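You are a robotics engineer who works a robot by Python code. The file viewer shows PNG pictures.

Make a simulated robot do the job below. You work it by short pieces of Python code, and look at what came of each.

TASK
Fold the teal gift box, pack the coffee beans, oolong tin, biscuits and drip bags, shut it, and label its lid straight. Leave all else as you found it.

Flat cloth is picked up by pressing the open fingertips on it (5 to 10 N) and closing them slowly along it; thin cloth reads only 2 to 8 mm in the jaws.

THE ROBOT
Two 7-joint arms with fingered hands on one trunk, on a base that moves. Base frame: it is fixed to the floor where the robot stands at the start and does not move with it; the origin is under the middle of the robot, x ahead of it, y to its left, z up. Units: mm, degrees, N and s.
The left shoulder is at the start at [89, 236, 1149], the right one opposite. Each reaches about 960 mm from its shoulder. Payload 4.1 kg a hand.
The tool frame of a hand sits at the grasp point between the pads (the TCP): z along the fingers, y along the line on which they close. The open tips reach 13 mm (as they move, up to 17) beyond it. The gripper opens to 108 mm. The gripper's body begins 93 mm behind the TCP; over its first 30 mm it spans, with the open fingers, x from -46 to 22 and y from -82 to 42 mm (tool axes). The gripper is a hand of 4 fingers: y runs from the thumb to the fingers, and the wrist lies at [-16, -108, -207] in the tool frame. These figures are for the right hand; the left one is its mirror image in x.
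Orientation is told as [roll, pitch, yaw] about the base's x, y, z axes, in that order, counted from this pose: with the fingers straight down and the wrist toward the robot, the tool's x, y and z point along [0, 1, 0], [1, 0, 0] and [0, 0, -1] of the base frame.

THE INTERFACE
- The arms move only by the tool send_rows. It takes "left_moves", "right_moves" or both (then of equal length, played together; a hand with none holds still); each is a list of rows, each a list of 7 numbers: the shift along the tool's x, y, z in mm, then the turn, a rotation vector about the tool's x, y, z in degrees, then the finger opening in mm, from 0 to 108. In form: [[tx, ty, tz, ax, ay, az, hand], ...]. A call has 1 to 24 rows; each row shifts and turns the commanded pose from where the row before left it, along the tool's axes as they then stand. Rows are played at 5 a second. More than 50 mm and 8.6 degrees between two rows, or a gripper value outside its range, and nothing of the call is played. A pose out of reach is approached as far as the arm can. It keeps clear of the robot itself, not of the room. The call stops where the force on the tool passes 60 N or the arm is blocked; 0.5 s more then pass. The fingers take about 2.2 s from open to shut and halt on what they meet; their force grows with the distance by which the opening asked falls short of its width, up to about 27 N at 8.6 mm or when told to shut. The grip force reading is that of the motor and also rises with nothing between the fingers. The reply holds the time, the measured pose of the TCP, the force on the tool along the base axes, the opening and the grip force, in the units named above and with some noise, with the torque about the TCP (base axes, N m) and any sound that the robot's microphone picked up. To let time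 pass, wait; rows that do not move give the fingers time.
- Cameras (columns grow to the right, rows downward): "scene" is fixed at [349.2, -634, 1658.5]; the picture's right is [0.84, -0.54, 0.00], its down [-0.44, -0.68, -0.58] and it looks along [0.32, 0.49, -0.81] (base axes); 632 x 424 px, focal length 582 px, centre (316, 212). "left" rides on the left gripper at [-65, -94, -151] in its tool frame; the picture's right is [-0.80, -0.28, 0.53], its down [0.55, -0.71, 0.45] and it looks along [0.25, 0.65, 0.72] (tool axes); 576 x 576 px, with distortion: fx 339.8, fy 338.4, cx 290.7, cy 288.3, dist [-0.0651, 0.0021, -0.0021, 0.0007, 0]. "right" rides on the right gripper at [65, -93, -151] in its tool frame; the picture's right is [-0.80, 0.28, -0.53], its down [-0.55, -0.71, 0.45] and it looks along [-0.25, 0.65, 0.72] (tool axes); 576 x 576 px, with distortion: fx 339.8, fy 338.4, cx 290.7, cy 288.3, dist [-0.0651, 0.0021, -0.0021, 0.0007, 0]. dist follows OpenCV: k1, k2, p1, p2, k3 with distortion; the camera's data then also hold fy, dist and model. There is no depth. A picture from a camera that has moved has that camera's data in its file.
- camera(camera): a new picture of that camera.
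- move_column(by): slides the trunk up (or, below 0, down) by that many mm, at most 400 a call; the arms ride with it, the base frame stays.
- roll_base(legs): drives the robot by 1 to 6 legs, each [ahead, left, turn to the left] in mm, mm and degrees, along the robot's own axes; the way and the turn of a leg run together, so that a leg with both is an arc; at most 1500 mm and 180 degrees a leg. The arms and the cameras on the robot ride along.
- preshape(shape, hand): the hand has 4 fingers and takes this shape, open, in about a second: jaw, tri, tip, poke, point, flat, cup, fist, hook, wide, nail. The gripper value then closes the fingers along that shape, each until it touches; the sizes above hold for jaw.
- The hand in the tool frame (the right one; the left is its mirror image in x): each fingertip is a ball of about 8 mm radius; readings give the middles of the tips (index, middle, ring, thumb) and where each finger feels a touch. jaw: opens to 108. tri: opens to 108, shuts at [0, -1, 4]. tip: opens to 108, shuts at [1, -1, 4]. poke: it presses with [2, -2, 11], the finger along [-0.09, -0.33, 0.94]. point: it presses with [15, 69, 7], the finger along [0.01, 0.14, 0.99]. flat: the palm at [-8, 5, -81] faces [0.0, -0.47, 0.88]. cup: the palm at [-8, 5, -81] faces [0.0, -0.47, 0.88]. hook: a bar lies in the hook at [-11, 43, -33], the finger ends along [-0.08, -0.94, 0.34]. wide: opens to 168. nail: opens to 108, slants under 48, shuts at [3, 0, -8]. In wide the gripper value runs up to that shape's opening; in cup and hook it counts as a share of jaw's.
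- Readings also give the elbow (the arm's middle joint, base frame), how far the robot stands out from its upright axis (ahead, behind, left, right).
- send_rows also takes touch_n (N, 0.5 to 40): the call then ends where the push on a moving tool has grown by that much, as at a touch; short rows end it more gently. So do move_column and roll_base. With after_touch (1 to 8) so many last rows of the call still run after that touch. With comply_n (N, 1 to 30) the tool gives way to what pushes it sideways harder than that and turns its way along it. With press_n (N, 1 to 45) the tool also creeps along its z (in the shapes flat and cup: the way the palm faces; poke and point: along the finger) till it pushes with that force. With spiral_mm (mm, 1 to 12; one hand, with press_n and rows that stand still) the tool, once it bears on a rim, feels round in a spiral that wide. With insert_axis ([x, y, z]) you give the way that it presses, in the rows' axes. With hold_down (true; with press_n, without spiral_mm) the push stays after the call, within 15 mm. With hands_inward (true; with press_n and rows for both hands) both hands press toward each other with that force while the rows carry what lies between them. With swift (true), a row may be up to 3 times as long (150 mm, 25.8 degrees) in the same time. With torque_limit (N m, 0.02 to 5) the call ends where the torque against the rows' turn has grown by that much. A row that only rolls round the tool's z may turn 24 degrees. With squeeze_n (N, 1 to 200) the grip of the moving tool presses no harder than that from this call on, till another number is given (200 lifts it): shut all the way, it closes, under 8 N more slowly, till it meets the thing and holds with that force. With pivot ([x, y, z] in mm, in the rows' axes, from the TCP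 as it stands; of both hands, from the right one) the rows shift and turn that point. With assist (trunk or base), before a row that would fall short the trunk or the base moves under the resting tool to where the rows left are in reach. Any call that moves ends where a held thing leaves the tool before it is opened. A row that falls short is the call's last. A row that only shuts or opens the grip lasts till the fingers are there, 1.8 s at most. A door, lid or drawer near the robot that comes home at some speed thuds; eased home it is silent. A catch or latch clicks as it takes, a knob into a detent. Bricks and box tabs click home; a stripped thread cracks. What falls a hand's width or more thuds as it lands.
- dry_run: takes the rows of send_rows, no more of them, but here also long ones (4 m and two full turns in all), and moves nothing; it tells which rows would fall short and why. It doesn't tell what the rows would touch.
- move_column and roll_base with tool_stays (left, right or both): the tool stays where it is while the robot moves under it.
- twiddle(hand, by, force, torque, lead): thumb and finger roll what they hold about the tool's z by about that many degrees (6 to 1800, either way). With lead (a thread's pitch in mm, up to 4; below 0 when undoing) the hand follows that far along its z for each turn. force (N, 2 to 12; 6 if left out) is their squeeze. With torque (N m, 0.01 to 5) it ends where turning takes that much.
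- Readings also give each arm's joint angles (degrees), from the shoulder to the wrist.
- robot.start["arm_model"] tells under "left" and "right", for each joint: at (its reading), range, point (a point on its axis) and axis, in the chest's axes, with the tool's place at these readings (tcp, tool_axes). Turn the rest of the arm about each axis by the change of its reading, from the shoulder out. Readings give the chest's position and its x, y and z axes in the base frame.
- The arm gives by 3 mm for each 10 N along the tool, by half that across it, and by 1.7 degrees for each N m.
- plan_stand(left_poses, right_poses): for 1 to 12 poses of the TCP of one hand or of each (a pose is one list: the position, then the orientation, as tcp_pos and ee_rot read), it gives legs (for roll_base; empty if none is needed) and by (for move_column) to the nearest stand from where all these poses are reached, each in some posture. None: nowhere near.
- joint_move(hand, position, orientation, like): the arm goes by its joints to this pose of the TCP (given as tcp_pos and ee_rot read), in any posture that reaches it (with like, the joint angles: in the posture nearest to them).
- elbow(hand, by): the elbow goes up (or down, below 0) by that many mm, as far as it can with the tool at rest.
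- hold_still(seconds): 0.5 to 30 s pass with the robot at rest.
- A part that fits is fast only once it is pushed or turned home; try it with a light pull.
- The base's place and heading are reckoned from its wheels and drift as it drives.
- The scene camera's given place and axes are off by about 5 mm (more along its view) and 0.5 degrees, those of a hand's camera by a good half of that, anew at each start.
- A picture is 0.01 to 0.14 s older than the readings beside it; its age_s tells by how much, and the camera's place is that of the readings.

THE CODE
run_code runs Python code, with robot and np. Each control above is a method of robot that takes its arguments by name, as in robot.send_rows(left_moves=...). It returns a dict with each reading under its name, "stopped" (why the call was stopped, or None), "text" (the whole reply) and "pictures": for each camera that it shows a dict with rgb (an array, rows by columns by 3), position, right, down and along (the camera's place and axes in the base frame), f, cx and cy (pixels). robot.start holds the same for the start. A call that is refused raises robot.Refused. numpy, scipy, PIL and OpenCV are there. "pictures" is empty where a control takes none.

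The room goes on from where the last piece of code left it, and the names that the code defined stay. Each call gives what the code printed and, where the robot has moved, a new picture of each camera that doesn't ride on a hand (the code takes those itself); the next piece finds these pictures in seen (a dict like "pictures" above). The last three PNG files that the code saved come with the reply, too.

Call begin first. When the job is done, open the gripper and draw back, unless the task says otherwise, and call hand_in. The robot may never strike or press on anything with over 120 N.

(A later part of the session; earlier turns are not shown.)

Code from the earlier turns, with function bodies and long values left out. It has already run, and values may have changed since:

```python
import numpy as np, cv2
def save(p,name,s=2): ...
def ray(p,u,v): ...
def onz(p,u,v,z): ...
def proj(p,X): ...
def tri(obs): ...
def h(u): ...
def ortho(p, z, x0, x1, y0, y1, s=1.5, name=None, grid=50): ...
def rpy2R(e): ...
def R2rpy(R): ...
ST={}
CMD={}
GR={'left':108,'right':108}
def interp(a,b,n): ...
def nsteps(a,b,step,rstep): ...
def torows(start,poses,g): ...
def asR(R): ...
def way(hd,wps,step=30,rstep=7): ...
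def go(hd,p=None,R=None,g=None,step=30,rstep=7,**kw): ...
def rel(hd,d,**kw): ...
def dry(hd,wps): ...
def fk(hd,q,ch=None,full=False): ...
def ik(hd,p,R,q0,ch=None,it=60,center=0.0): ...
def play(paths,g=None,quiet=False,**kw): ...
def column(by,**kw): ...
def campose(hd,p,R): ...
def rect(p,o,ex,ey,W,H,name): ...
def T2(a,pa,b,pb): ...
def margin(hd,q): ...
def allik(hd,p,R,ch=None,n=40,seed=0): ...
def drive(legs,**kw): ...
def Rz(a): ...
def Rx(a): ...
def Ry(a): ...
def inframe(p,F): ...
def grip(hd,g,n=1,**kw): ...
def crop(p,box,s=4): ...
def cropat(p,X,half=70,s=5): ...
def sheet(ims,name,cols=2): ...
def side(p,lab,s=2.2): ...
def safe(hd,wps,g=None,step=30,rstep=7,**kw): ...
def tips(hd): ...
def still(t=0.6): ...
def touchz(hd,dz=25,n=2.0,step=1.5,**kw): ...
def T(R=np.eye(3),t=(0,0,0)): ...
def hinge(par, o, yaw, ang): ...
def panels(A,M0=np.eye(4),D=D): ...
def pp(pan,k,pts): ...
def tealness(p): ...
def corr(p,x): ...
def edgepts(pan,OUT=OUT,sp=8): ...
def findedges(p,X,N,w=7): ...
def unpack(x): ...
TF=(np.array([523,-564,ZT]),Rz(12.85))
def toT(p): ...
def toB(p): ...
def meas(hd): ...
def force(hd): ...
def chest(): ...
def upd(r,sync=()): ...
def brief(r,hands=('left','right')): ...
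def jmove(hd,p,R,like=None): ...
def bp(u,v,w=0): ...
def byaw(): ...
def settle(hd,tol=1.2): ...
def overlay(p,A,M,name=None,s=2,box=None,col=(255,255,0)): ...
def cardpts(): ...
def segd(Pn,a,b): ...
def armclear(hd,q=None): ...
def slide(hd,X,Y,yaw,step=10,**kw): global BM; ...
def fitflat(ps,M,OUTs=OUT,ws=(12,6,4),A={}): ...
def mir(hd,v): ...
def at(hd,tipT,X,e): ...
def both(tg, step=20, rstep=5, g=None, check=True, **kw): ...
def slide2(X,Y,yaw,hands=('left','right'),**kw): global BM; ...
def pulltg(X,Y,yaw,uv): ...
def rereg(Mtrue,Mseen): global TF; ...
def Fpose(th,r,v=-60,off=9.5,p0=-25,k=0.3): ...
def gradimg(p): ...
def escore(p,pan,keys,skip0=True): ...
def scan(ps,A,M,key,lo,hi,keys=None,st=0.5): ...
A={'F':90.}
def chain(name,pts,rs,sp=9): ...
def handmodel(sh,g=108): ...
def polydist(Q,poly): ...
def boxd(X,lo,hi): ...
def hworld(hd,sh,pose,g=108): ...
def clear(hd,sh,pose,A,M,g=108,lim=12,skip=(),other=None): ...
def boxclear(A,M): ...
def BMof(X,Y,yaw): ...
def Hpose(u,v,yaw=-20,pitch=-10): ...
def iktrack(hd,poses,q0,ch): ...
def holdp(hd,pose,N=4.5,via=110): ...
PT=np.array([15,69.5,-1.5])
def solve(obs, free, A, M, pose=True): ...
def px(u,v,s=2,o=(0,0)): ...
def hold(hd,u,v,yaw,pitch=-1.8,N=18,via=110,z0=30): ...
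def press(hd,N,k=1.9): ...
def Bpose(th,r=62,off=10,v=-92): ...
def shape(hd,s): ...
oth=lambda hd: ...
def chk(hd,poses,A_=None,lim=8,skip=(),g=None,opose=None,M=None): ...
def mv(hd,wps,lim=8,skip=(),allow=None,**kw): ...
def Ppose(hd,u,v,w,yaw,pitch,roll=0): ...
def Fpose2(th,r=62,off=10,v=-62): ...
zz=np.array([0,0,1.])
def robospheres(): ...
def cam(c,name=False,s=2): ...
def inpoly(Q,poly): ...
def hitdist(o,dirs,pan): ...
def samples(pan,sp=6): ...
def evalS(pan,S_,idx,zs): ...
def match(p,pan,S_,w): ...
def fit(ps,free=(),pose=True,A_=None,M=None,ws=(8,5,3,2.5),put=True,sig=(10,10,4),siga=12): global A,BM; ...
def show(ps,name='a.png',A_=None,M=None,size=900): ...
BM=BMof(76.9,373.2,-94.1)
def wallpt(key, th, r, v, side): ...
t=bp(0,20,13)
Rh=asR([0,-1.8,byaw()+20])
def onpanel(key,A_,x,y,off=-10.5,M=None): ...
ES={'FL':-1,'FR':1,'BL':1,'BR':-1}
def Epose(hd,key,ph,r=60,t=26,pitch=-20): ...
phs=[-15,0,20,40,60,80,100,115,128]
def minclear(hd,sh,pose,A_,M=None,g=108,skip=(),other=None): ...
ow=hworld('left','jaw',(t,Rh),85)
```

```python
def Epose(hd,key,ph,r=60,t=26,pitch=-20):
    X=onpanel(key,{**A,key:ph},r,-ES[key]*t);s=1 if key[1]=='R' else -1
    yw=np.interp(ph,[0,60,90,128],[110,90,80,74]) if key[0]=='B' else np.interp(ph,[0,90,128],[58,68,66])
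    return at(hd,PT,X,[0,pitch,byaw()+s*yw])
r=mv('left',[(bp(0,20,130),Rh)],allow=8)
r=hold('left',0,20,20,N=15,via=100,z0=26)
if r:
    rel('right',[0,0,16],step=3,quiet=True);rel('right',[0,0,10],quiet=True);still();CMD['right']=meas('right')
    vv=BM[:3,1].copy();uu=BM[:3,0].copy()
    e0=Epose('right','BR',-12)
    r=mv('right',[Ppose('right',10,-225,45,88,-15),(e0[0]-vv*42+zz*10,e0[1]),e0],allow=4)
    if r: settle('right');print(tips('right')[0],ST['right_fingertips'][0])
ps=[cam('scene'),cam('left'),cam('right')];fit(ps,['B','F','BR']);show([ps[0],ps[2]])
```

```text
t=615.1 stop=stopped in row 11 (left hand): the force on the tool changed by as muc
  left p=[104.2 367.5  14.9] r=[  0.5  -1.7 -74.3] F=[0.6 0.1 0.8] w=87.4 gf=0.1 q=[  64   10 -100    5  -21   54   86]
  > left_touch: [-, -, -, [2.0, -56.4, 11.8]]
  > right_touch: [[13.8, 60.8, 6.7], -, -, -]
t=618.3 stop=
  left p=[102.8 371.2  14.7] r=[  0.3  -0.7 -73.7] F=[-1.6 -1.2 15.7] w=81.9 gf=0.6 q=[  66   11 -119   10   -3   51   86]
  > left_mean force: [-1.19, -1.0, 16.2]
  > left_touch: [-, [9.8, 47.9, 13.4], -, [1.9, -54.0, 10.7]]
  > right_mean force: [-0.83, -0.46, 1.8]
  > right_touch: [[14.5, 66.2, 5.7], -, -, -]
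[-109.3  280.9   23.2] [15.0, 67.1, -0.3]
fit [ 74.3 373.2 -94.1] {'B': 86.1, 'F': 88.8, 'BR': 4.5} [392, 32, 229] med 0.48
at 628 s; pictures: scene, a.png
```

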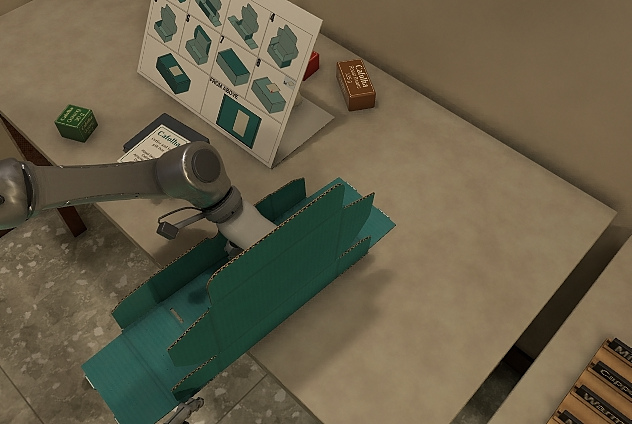

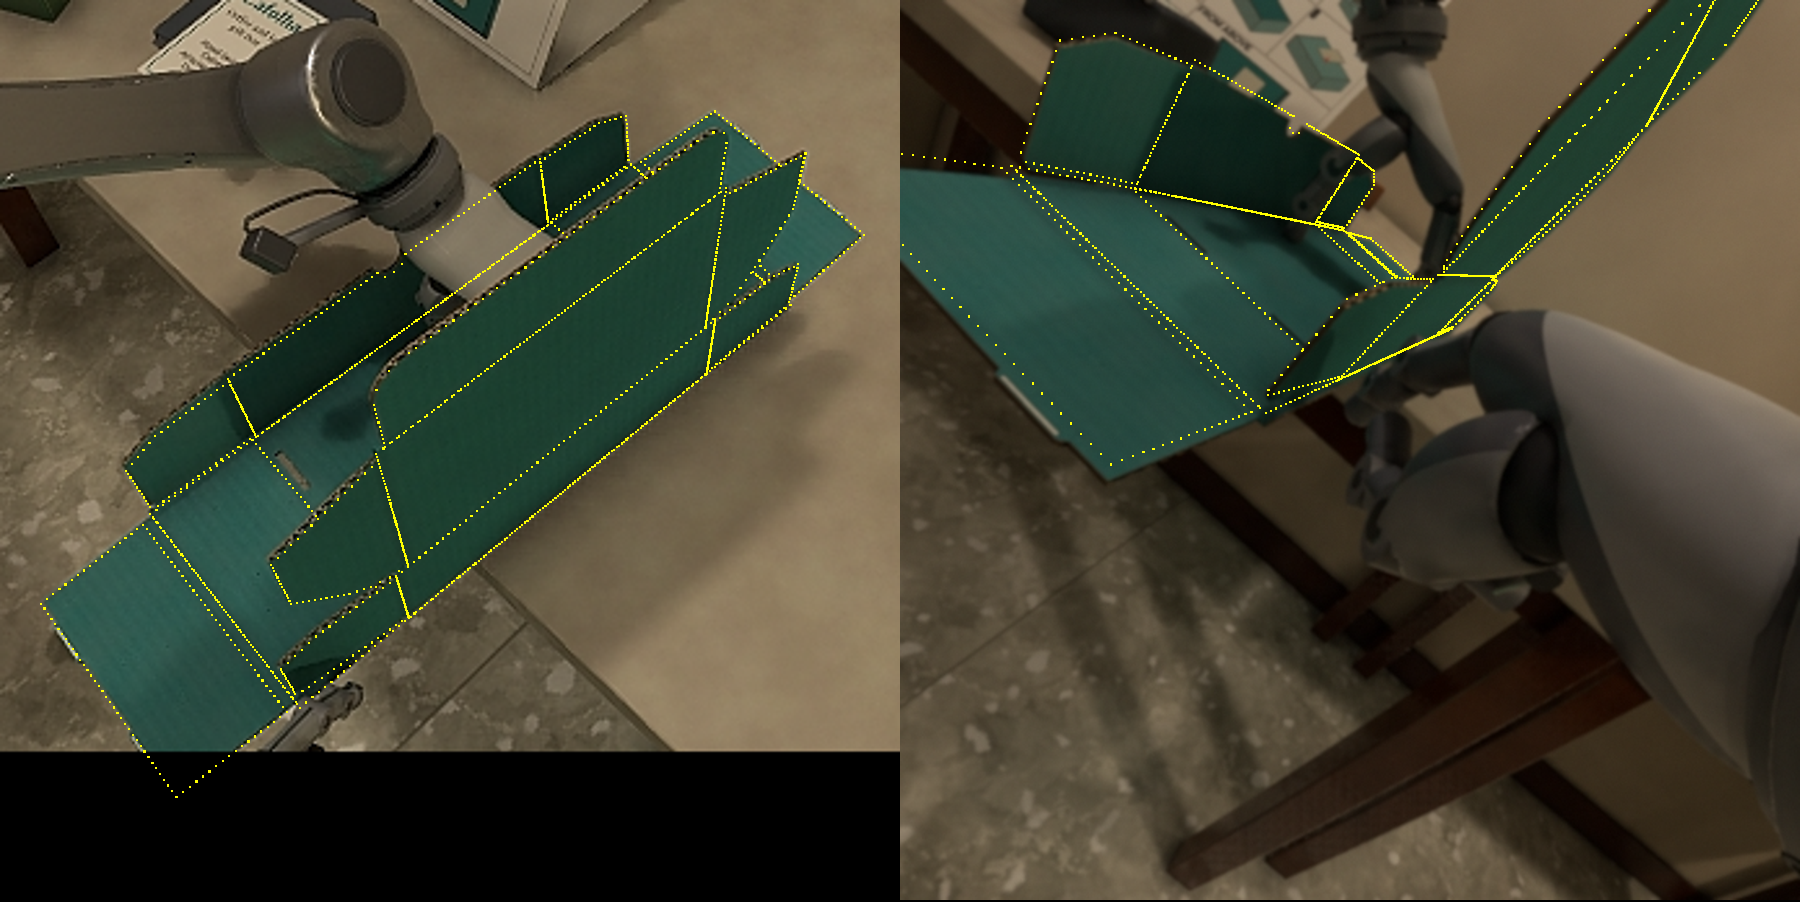

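```python
def ear(hd,key,top,start=-8,hold_t=1.0):
    r=dry(hd,[Epose(hd,key,f) for f in np.linspace(start,top,10)])
    if 'every row' not in r['text']: return
    marks=[f for f in(40,80) if f>start+5]+[top];a=start
    for b in marks:
        r=play({hd:[Epose(hd,key,f) for f in np.linspace(a,b,max(2,int((b-a)/4)+1))[1:]]},touch_n=5,quiet=True)
        r2=still(.5);print(b,TF[1].T@r2[hd+'_mean force'],r2.get(hd+'_touch'));a=b
        if r['bad']: return r
    still(hold_t);ps=[cam('scene'),cam('left'),cam('right')];fit(ps,[key,key[0]],A_={**A,key:top},put=False,pose=False)
    play({hd:[Epose(hd,key,f) for f in np.arange(top-6,62,-6)]},quiet=True);still(.5)
    ps=[cam('scene'),cam('left'),cam('right')];fit(ps,[key,key[0]],A_={**A,key:top-33});show([ps[0],ps[1 if hd=='left' else 2]]);return r
r=ear('right','BR',121)
```

```text
every row is in reach
right fingertips at the last pose, as now bent (base frame): [[415.0, -221.0, 810.0], [322.0, -237.0, 841.0], [315.0, -253.0, 846.0], [374.0, -221.0, 826.0]]
40 [-0.5 -0.8 -0.2] [[20.4, 73.4, 5.6], None, None, None]
80 [-0.8 -0.2 -0.5] [[20.4, 74.9, 6.0], None, None, None]
121 [-1.2  0.5 -0.3] [[11.0, 74.7, 6.1], None, None, None]
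fit [ 74.3 373.2 -94.1] {'BR': 123.1, 'B': 90.1} [330, 46, 160] med 0.5
fit [ 73.2 372.9 -94.3] {'BR': 84.7, 'B': 90.3} [333, 32, 232] med 0.51
at 642 s; pictures: scene, a.png
```

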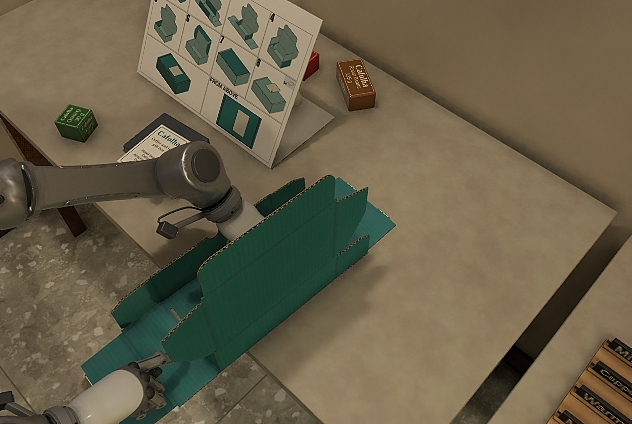

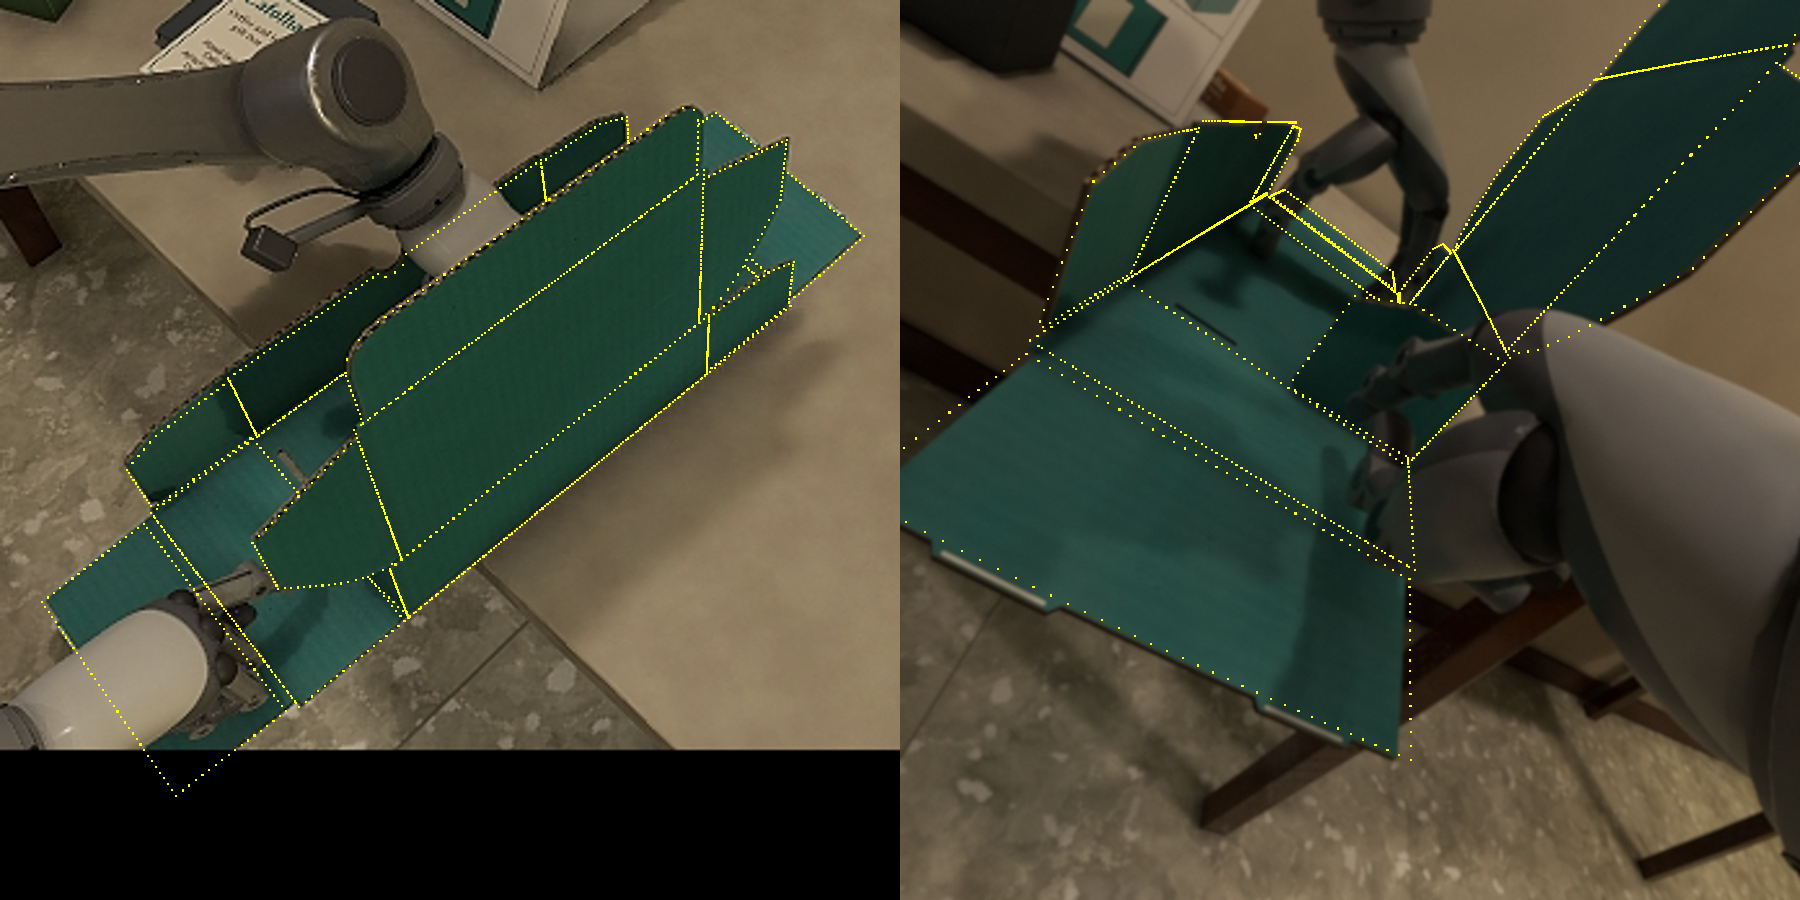

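```python
r=ear('right','BR',126,start=66)
e0=Epose('right','FR',-12);vv=BM[:3,1].copy()
r=mv('right',[Ppose('right',10,-225,45,85,-20),(e0[0]-vv*42+zz*10,e0[1]),e0],allow=4)
if r:
    settle('right');r=ear('right','FR',126)
```

```text
every row is in reach
right fingertips at the last pose, as now bent (base frame): [[420.0, -221.0, 806.0], [325.0, -235.0, 837.0], [318.0, -250.0, 842.0], [378.0, -219.0, 822.0]]
80 [-0.3  0.1  0.2] None
126 [-0.7  0.3  0.1] [[10.7, 74.2, 6.3], None, None, None]
fit [ 73.2 372.9 -94.3] {'BR': 126.7, 'B': 90.2} [326, 50, 152] med 0.5
fit [ 72.5 373.4 -94.3] {'BR': 88.4, 'B': 90.1} [336, 33, 231] med 0.51
NOT MOVED right right hand would fall short: row 2, 3 (row 2: the arm would meet the robot's body; short by 25.0 mm and 4.0 degrees; the last pose is in reach with the trunk moved by -100.0 mm; with assist the robot looks for a place from which the rows are in reach)
at 651 s; pictures: scene, a.png
```

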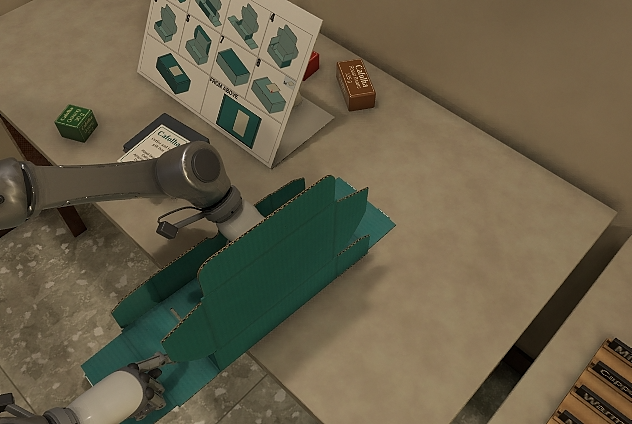

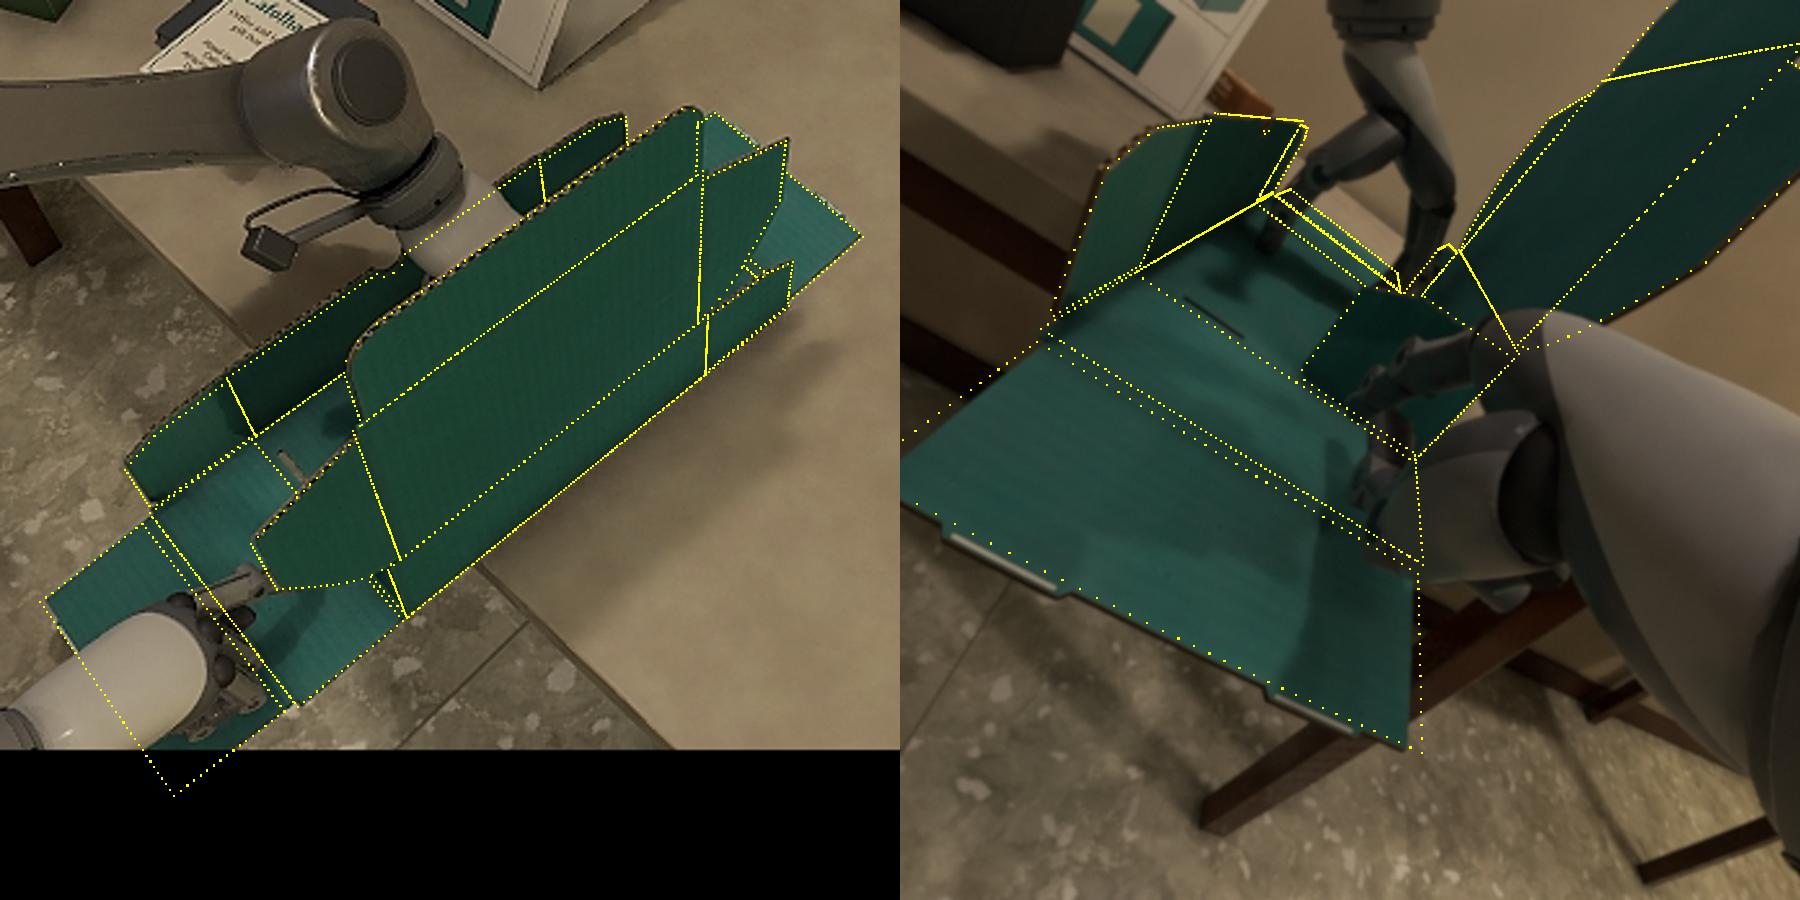

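```python
EY={'F':[85,80,74,70]}
def Epose(hd,key,ph,r=60,t=26,pitch=-20):
    X=onpanel(key,{**A,key:ph},r,-ES[key]*t);s=1 if key[1]=='R' else -1
    yw=np.interp(ph,[0,60,90,128],[110,90,80,74] if key[0]=='B' else EY['F'])
    return at(hd,PT,X,[0,pitch,byaw()+s*yw])
for ey in([85,80,74,70],[80,78,74,70],[88,85,80,72]):
    EY['F']=ey;e0=Epose('right','FR',-12)
    print(ey,chk('right',[Epose('right','FR',f) for f in phs],[{**A,'FR':max(f,0)} for f in phs],skip=('itip','i2'),lim=10))
    dry('right',[Ppose('right',10,-215,45,88,-20),(e0[0]-vv*35+zz*5,e0[1]),e0]+[Epose('right','FR',f) for f in phs[1:]])
```

```text
[85, 80, 74, 70] {'FR': (1.0, 'i1', 1)}
every row is in reach
right fingertips at the last pose, as now bent (base frame): [[413.0, -166.0, 807.0], [318.0, -173.0, 839.0], [310.0, -188.0, 843.0], [372.0, -162.0, 823.0]]
[80, 78, 74, 70] {'FR': (2.0, 'i1', 1)}
every row is in reach
right fingertips at the last pose, as now bent (base frame): [[414.0, -167.0, 807.0], [318.0, -173.0, 839.0], [310.0, -188.0, 843.0], [372.0, -162.0, 823.0]]
[88, 85, 80, 72] {'FR': (-0.0, 'i1', 1)}
every row is in reach
right fingertips at the last pose, as now bent (base frame): [[413.0, -167.0, 807.0], [318.0, -177.0, 839.0], [311.0, -192.0, 843.0], [372.0, -164.0, 823.0]]
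at 651 s; pictures: scene
```

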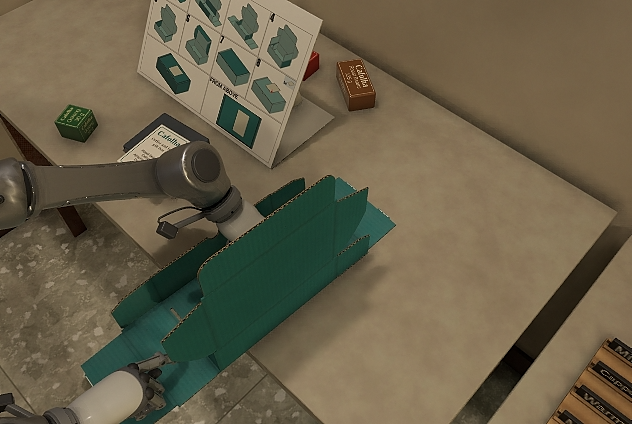

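```python
EY['F']=[80,78,74,70];e0=Epose('right','FR',-12)
r=mv('right',[Ppose('right',10,-215,45,88,-20),(e0[0]-vv*38+zz*5,e0[1]),e0],allow=4)
if r:
    settle('right');r=ear('right','FR',126)
```

```text
every row is in reach
right fingertips at the last pose, as now bent (base frame): [[411.0, -170.0, 808.0], [316.0, -177.0, 839.0], [308.0, -192.0, 844.0], [369.0, -165.0, 824.0]]
40 [-0.8  0.7  0.5] [[11.0, 74.5, 5.8], None, None, None]
80 [-0.3  0.4 -0.1] [[11.9, 75.3, 5.8], None, None, None]
126 [-0.5 -0.1 -0.5] [[20.5, 74.0, 5.5], None, None, None]
fit [ 72.5 373.4 -94.3] {'FR': 126.3, 'F': 90.7} [340, 23, 206] med 0.5
fit [ 73.5 374.4 -94.6] {'FR': 87.4, 'F': 89.9} [344, 20, 228] med 0.47
at 670 s; pictures: scene, a.png
```

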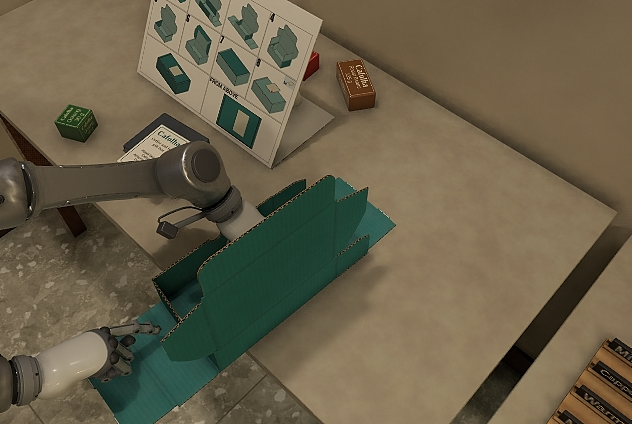

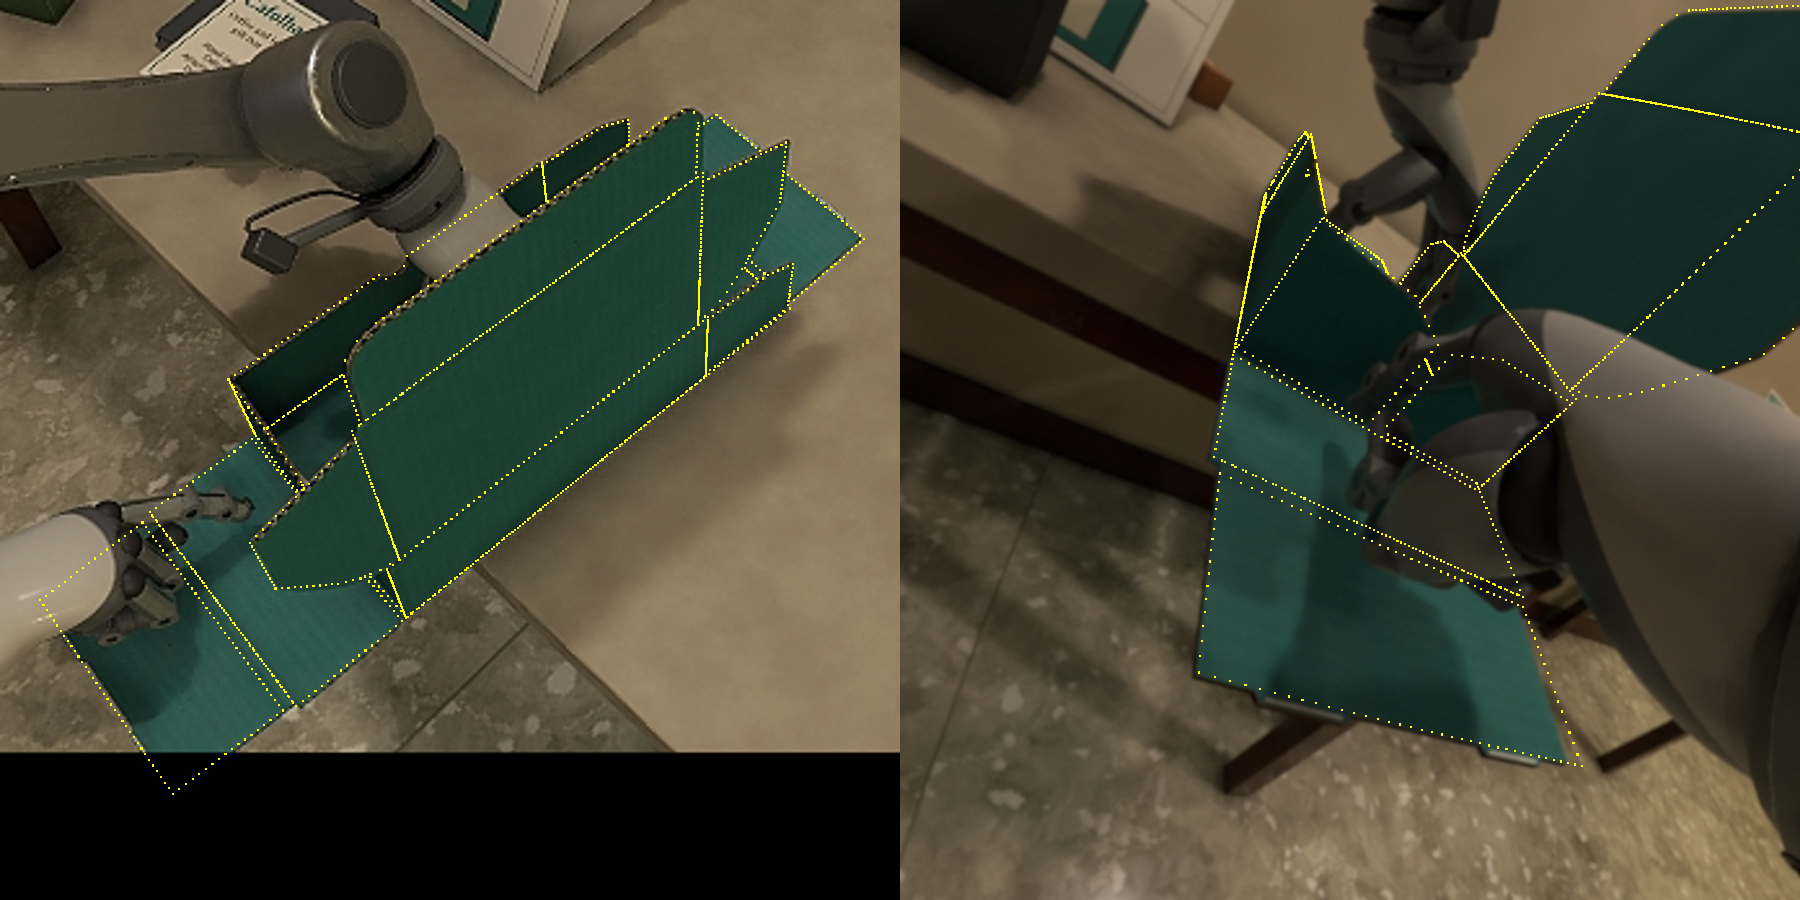

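```python
def Spose(hd,side,th,r=55,u=-8):
    s=1 if side=='R' else -1
    X=onpanel(side,{**A,side:th},r,s*u)
    return at(hd,PT,X,[0,np.interp(th,[0,15,45,90],[-82,-76,-52,-22]),byaw()+s*90])
def Ipose(hd,side,ph,r=55,u=-8,th=90):
    s=1 if side=='R' else -1
    X=onpanel(side+'i',{**A,side:th,side+'s':ph/2,side+'i':ph/2},r,s*u)
    return at(hd,PT,X,[0,np.interp(ph,[0,60,90,125],[-22,-8,0,15]),byaw()+s*90])
print(pp(panels(A,BM),'R',[(55,-8)]),bp(-8,-180))
ths=[-8,0,10,20,30,45,60,75,90]
print(chk('right',[Spose('right','R',t) for t in ths],[{**A,'R':max(t,0)} for t in ths],skip=('itip','i2'),lim=12))
phs2=[0,20,40,60,80,100,120]
print(chk('right',[Ipose('right','R',f) for f in phs2],[{**A,'R':90,'Rs':f/2,'Ri':f/2} for f in phs2],skip=('itip','i2'),lim=12))
s0=Spose('right','R',-10)
w=[Ppose('right',-8,-240,60,90,-25),Ppose('right',-8,-305,50,90,-55),(s0[0]-vv*125,s0[1]),s0]
print(chk('right',way('right',w,10,4)))
dry('right',w+[Spose('right','R',t) for t in ths[1:]]+[Ipose('right','R',f) for f in phs2])
```

```text
[[-105.7  396.9    1.8]] [-105.2  396.8    0. ]
{'R': (12.0, 'i1', 1), 'Rs': (12.0, 'i1', 1)}
{'R': (9.0, 't2', 6), 'Rs': (3.0, 't2', 6), 'Ri': (3.0, 't2', 6)}
{}
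right hand would fall short: row 3, 4, 5, 6, 7 (row 3: the arm would meet the robot's body; short by 38.0 mm and 12.0 degrees; another posture of the arm reaches the last pose; with assist the robot looks for a place from which the rows are in reach)
right fingertips at the last pose, as now bent (base frame): [[442.0, -183.0, 844.0], [386.0, -217.0, 919.0], [387.0, -233.0, 925.0], [416.0, -190.0, 878.0]]
at 670 s; pictures: scene
```

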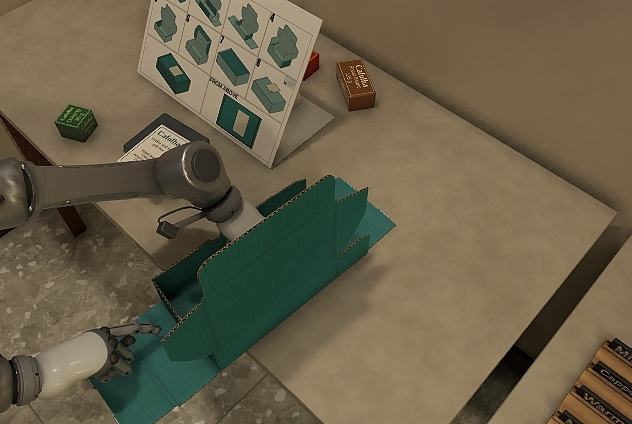

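```python
def Spose(hd,side,th,r=55):
    s=1 if side=='R' else -1
    X=onpanel(side,{**A,side:th},r,s*np.interp(th,[0,90],[15,5]))
    return at(hd,PT,X,[0,np.interp(th,[0,15,45,90],[-82,-76,-52,-22]),byaw()+s*np.interp(th,[0,30,90],[130,125,100])])
def Ipose(hd,side,ph,r=55,u=5,th=90):
    s=1 if side=='R' else -1
    X=onpanel(side+'i',{**A,side:th,side+'s':ph/2,side+'i':ph/2},r,s*u)
    return at(hd,PT,X,[0,np.interp(ph,[0,60,90,125],[-22,-8,3,20]),byaw()+s*np.interp(ph,[0,60],[100,88])])
print(chk('right',[Spose('right','R',t) for t in ths],[{**A,'R':max(t,0)} for t in ths],skip=('itip','i2'),lim=12))
print(chk('right',[Ipose('right','R',f) for f in phs2],[{**A,'R':90,'Rs':f/2,'Ri':f/2} for f in phs2],skip=('itip','i2'),lim=12))
s0=Spose('right','R',-10);uu=BM[:3,0].copy()
w=[Ppose('right',0,-220,60,90,-25),Ppose('right',130,-230,60,125,-50),(s0[0]-vv*50+uu*115,s0[1]),s0]
print(chk('right',way('right',w,10,4)))
dry('right',w+[Spose('right','R',t) for t in ths[1:]]+[Ipose('right','R',f) for f in phs2])
```

```text
{'R': (12.0, 'i1', 1)}
{'WR': (5.0, 'palm0', 1), 'lid': (11.0, 'palm0', 6), 'Rs': (8.0, 't2', 6), 'Ri': (7.0, 't2', 6)}
{}
right hand would fall short: row 3, 4, 5, 6 (row 3: joint 7 at its end (1 is at the shoulder); short by 24.0 mm and 8.0 degrees; another posture of the arm reaches the last pose; with assist the robot looks for a place from which the rows are in reach)
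right fingertips at the last pose, as now bent (base frame): [[443.0, -196.0, 844.0], [393.0, -227.0, 923.0], [393.0, -243.0, 930.0], [421.0, -202.0, 880.0]]
at 670 s; pictures: scene
```

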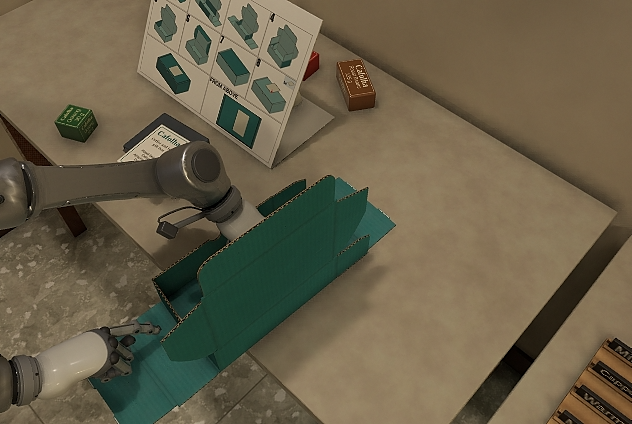

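```python
print(ST['right_joint angles'])
for mid in [[([-150,235,40],[0,-30,27]),([-153,235,12],[0,-45,27]),([-170,220,-90],[0,-82,25])],[([-150,200,40],[0,-25,20]),([-150,200,12],[0,-45,15]),([-150,200,-90],[0,-82,15])]]:
    w=[Ppose('right',0,-220,60,90,-25),Ppose('right',100,-230,60,105,-25)]+mid+[s0]
    print(chk('right',way('right',w,10,4)))
    r=dry('right',w+[Spose('right','R',t) for t in ths[1:]]+[Ipose('right','R',f) for f in phs2])
```

```text
[42.5, 2.8, -94.9, 83.5, -10.1, -102.5, 116.7]
{}
right hand would fall short: row 5, 6, 7, 8 (row 5: joint 7 at its end (1 is at the shoulder); short by 12.0 mm and 4.0 degrees; another posture of the arm reaches the last pose; with assist the robot looks for a place from which the rows are in reach)
right fingertips at the last pose, as now bent (base frame): [[443.0, -196.0, 844.0], [393.0, -227.0, 923.0], [393.0, -243.0, 930.0], [421.0, -202.0, 880.0]]
{}
right hand would fall short: row 5, 6, 7, 8 (row 5: joint 7 at its end (1 is at the shoulder); short by 7.0 mm and 2.0 degrees; another posture of the arm reaches the last pose; with assist the robot looks for a place from which the rows are in reach)
right fingertips at the last pose, as now bent (base frame): [[443.0, -196.0, 844.0], [393.0, -227.0, 923.0], [393.0, -243.0, 930.0], [421.0, -202.0, 880.0]]
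at 670 s; pictures: scene
```

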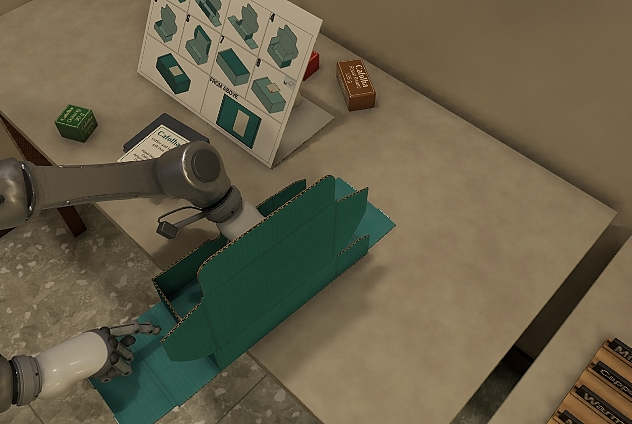

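```python
r=mv('right',[Ppose('right',0,-220,60,90,-25),Ppose('right',100,-230,60,105,-25),([-160,215,40],[0,-30,27])],allow=6);print(ST['right_joint angles'],toT(ST['right_elbow']))
r=upd(robot.elbow(hand='right',by=-80));brief(r,('right',));print(toT(ST['right_elbow']))
w=[([-160,215,12],[0,-45,27]),([-170,220,-90],[0,-82,25]),s0]
r=dry('right',w+[Spose('right','R',t) for t in ths[1:]]+[Ipose('right','R',f) for f in phs2])
```

```text
[54.8, 49.2, -119.6, 109.3, -48.2, -63.3, 129.9] [-306.2 -152.   370.1]
t=673.5 stop=
  right p=[-160.2  214.5   39.9] r=[ -0.4 -29.9  26.7] F=[0.3 0.  1.3] w=103.7 gf=0.0 q=[ 32  52 -90 109 -50 -48 110]
  > left_touch: [-, [9.8, 48.8, 13.8], -, [1.9, -57.3, 11.5]]
[-406.3 -181.3  298.4]
right hand would fall short: row 3, 4, 18 (row 3: the arm is stretched; short by 78.0 mm and 6.0 degrees; another posture of the arm reaches the last pose; with assist the robot looks for a place from which the rows are in reach)
right fingertips at the last pose, as now bent (base frame): [[444.0, -196.0, 844.0], [393.0, -227.0, 923.0], [394.0, -243.0, 930.0], [421.0, -202.0, 880.0]]
at 674 s; pictures: scene
```

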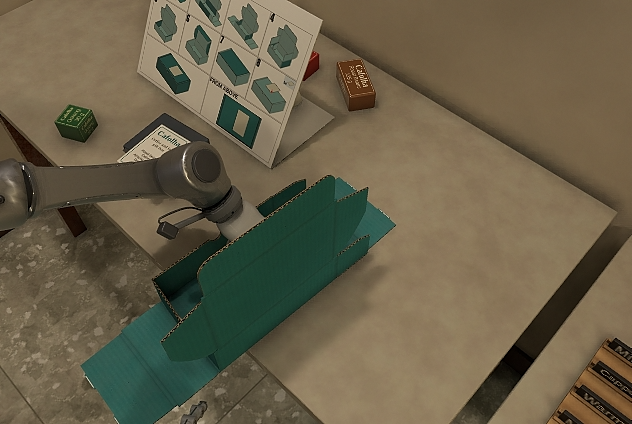

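```python
r=upd(robot.elbow(hand='right',by=-150));brief(r,('right',));print(toT(ST['right_elbow']))
r=dry('right',w+[Spose('right','R',t) for t in ths[1:]]+[Ipose('right','R',f) for f in phs2])
for o in allik('right',*s0,n=20)[:4]: print(round(o[0]),o[1],o[2])
```

```text
t=675.4 stop=
  right p=[-160.8  216.8   39.5] r=[ -0.2 -30.2  26.8] F=[1.3 0.3 0.1] w=103.7 gf=0.0 q=[ -8  24 -39 114 -15 -29  31]
  > left_touch: [-, [10.3, 49.9, 12.9], -, [2.2, -57.9, 11.0]]
[-623.6  -52.8  152.8]
right hand would fall short: row 3, 4, 18 (row 3: the arm is stretched; short by 78.0 mm and 6.0 degrees; another posture of the arm reaches the last pose; with assist the robot looks for a place from which the rows are in reach)
right fingertips at the last pose, as now bent (base frame): [[444.0, -196.0, 844.0], [393.0, -227.0, 923.0], [394.0, -243.0, 930.0], [421.0, -202.0, 880.0]]
at 675 s; pictures: scene
```

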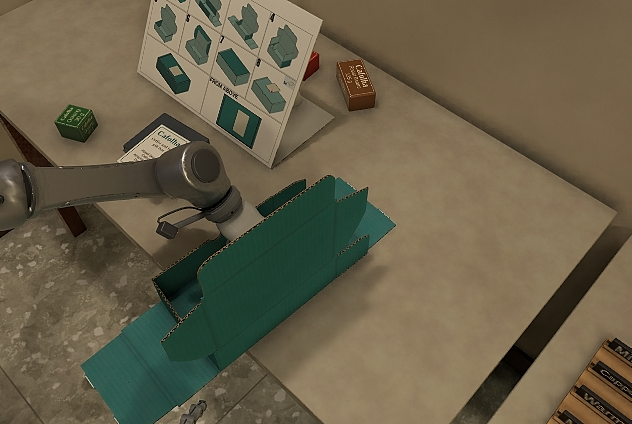

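```python
r=upd(robot.move_column(by=-110,tool_stays='both'),('right',));brief(r);brief(still())
r=dry('right',w+[Spose('right','R',t) for t in ths[1:]]+[Ipose('right','R',f) for f in phs2])
ps=[cam('scene'),cam('right')];fit(ps,['B','F']);print(armclear('left'))
```

```text
t=677.8 stop=
  left p=[100.3 369.9  14.4] r=[  0.5  -1.  -74.2] F=[ 4.  -0.2 10.8] w=84.1 gf=0.4 q=[  79   30 -112   46  -17   39   99]
  right p=[-159.3  214.9   40.7] r=[ -0.3 -30.2  26.8] F=[ 0.3  0.4 -0.9] w=103.7 gf=0.1 q=[ -1  30 -40 132  -9 -48  32]
  > left_touch: [-, [9.3, 49.8, 12.2], -, [1.6, -56.9, 10.8]]
t=678.4 stop=
  left p=[100.3 369.9  14.4] r=[  0.5  -1.  -74.2] F=[ 3.5 -1.  11.5] w=84.1 gf=0.2 q=[  79   30 -112   46  -17   39   99]
  right p=[-159.5  214.9   40.3] r=[ -0.3 -30.2  26.8] F=[-0.5 -0.2  0.3] w=103.7 gf=0.1 q=[ -1  30 -40 132  -9 -48  32]
  > left_mean force: [3.58, 0.47, 11.09]
  > left_touch: [-, [8.1, 49.6, 13.5], -, [2.4, -57.1, 10.9]]
  > right_mean force: [0.13, 0.12, -0.33]
every row is in reach
right fingertips at the last pose, as now bent (base frame): [[442.0, -194.0, 842.0], [392.0, -226.0, 922.0], [392.0, -242.0, 928.0], [419.0, -201.0, 878.0]]
fit [ 73.2 374.1 -94.1] {'B': 89.7, 'F': 92.6} [360, 231] med 0.46
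([578, 469, 286, 266, 264], array([-192.,  631.,  351.]), array([ 81., 482., 223.]))
at 678 s; pictures: scene
```

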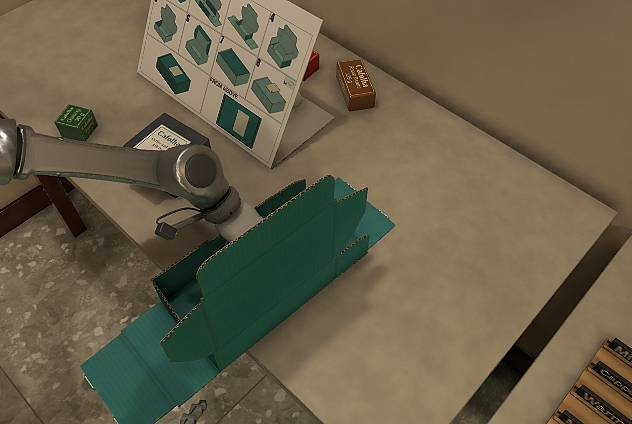

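```python
A['F']=90.5
CMD['left']=(meas('left')[0]+[0,0,-4],meas('left')[1]);press('left',20,2.5)
s0=Spose('right','R',-10);w[-1]=s0
r=mv('right',w,allow=5)
if r:
    settle('right')
    for a,b in[(-10,30),(30,60),(60,88)]:
        r=play({'right':[Spose('right','R',t) for t in np.linspace(a,b,int((b-a)/3.5)+1)[1:]]},touch_n=7,quiet=True)
        r2=still(.6);print(b,TF[1].T@r2['right_mean force'],r2.get('right_touch'))
        if r['bad']: break
    ps=[cam('scene'),cam('right')];fit(ps,['B','F','R','Ri'],A_={**A,'R':b});show(ps)
```

```text
t=679.7 stop=
  left p=[100.2 369.9  14.2] r=[  0.6  -0.9 -74.2] F=[ 3.7 -0.5 17.7] w=84.2 gf=0.4 q=[  79   30 -112   45  -17   39   99]
  > left_mean force: [4.29, -0.05, 17.39]
  > left_touch: [-, [9.2, 50.4, 13.2], -, [1.8, -56.8, 11.1]]
  > right_mean force: [-0.39, -0.18, -0.29]
30 [-0.2  0.1 -3.1] [[11.2, 76.2, -4.5], None, None, None]
60 [-2.1 -0.7 -1.9] [[11.5, 75.2, 5.8], None, None, None]
88 [-1.7 -0.4  0.1] [[10.6, 74.0, 5.1], None, None, None]
fit [ 72.7 374.6 -94.3] {'B': 89.8, 'F': 91.0, 'R': 85.8, 'Ri': 2.9} [330, 104] med 0.42
at 697 s; pictures: scene, a.png
```

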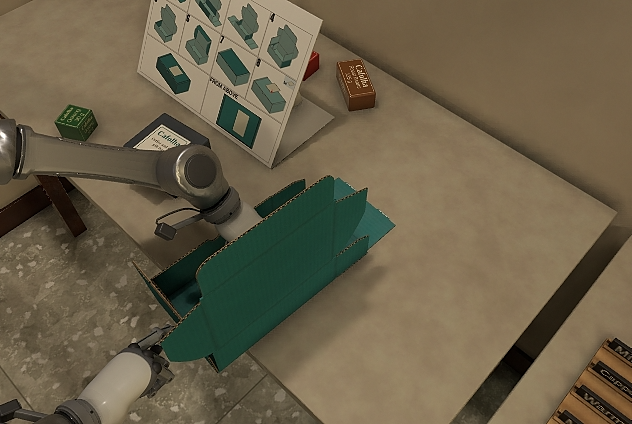

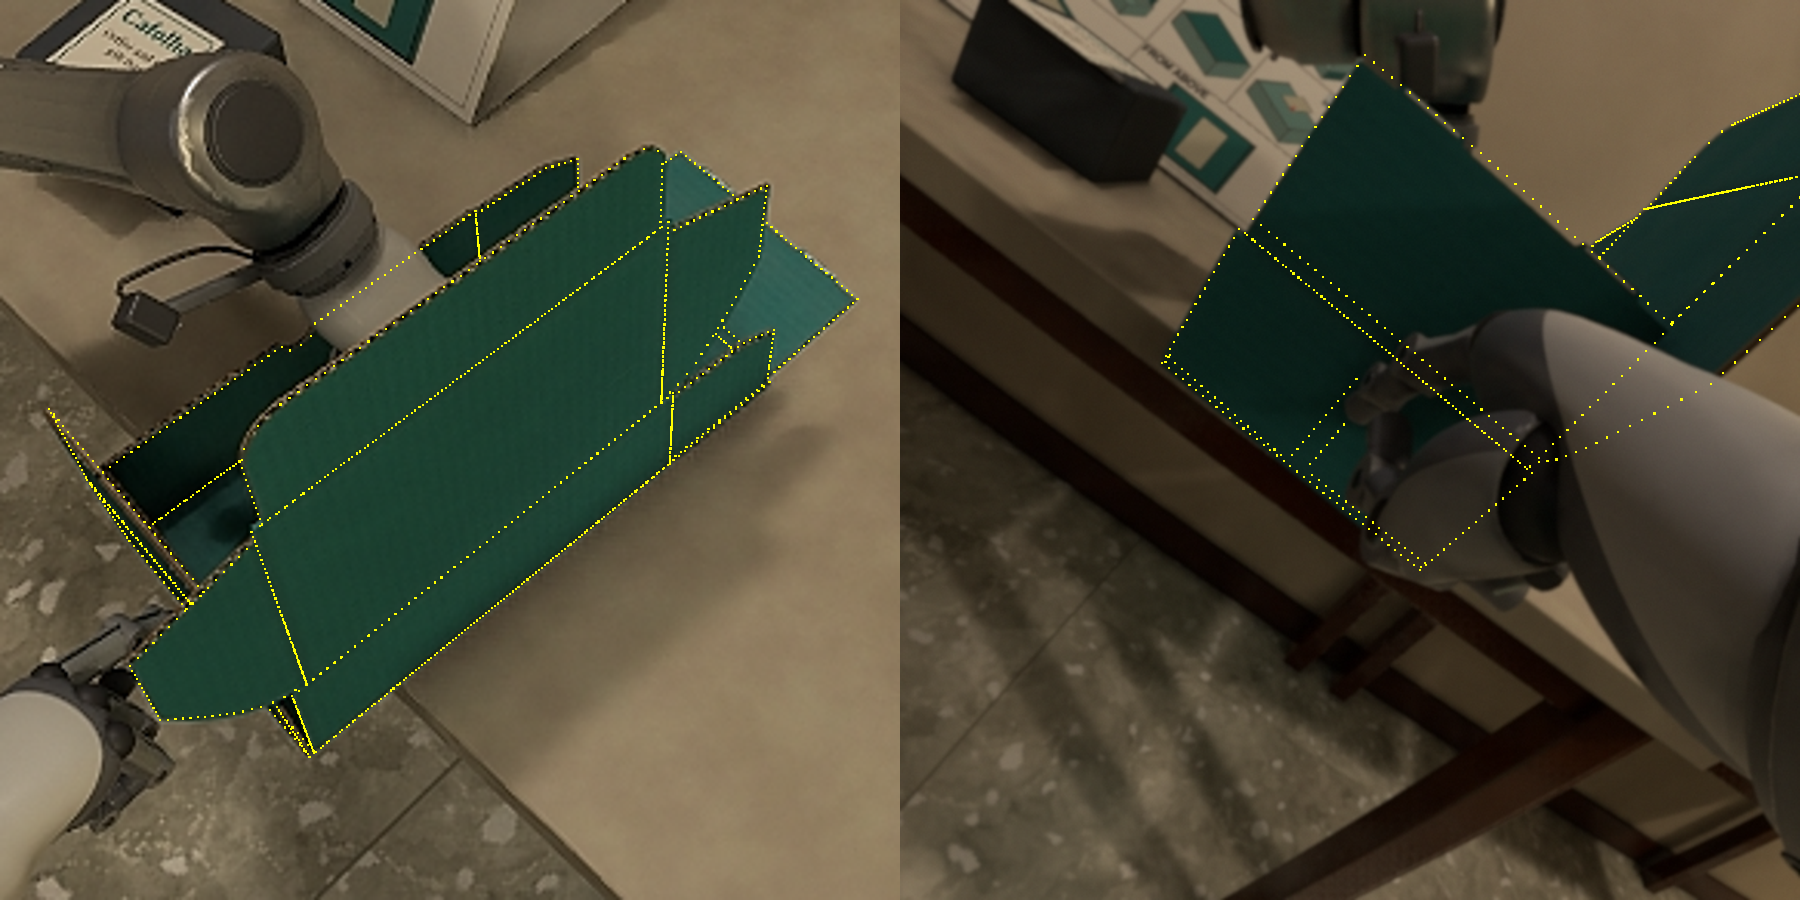

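```python
r=go('right',*Ipose('right','R',0,th=87),step=6,touch_n=5,quiet=True)
ims=[]
for a,b in[(0,45),(45,90)]:
    r=play({'right':[Ipose('right','R',f) for f in np.linspace(a,b,int((b-a)/4)+1)[1:]]},touch_n=7,quiet=True)
    r2=still(.6);print(b,TF[1].T@r2['right_mean force'],r2.get('right_touch'))
    ps=[cam('scene'),cam('right')];fit(ps,['R','Rs','Ri'],A_={**A,'R':90,'Rs':b/2,'Ri':b/2},pose=False)
    c=pp(panels(A,BM),'Rs',[(0,-78)])[0]
    ims+=[cropat(ps[0],c,45,8),cropat(ps[1],c,120,3)]
    if r['bad']: break
sheet(ims,'b.png');show(ps)
```

```text
45 [-1.3  0.4  0.9] [[11.3, 76.4, 5.0], None, None, None]
fit [ 72.7 374.6 -94.3] {'R': 91.5, 'Rs': 19.2, 'Ri': 22.7} [299, 127] med 0.3
90 [0.2 0.  2.1] [[15.8, 70.7, 6.6], None, None, None]
fit [ 72.7 374.6 -94.3] {'R': 90.9, 'Rs': 44.0, 'Ri': 41.2} [290, 150] med 0.46
at 707 s; pictures: scene, b.png, a.png
```

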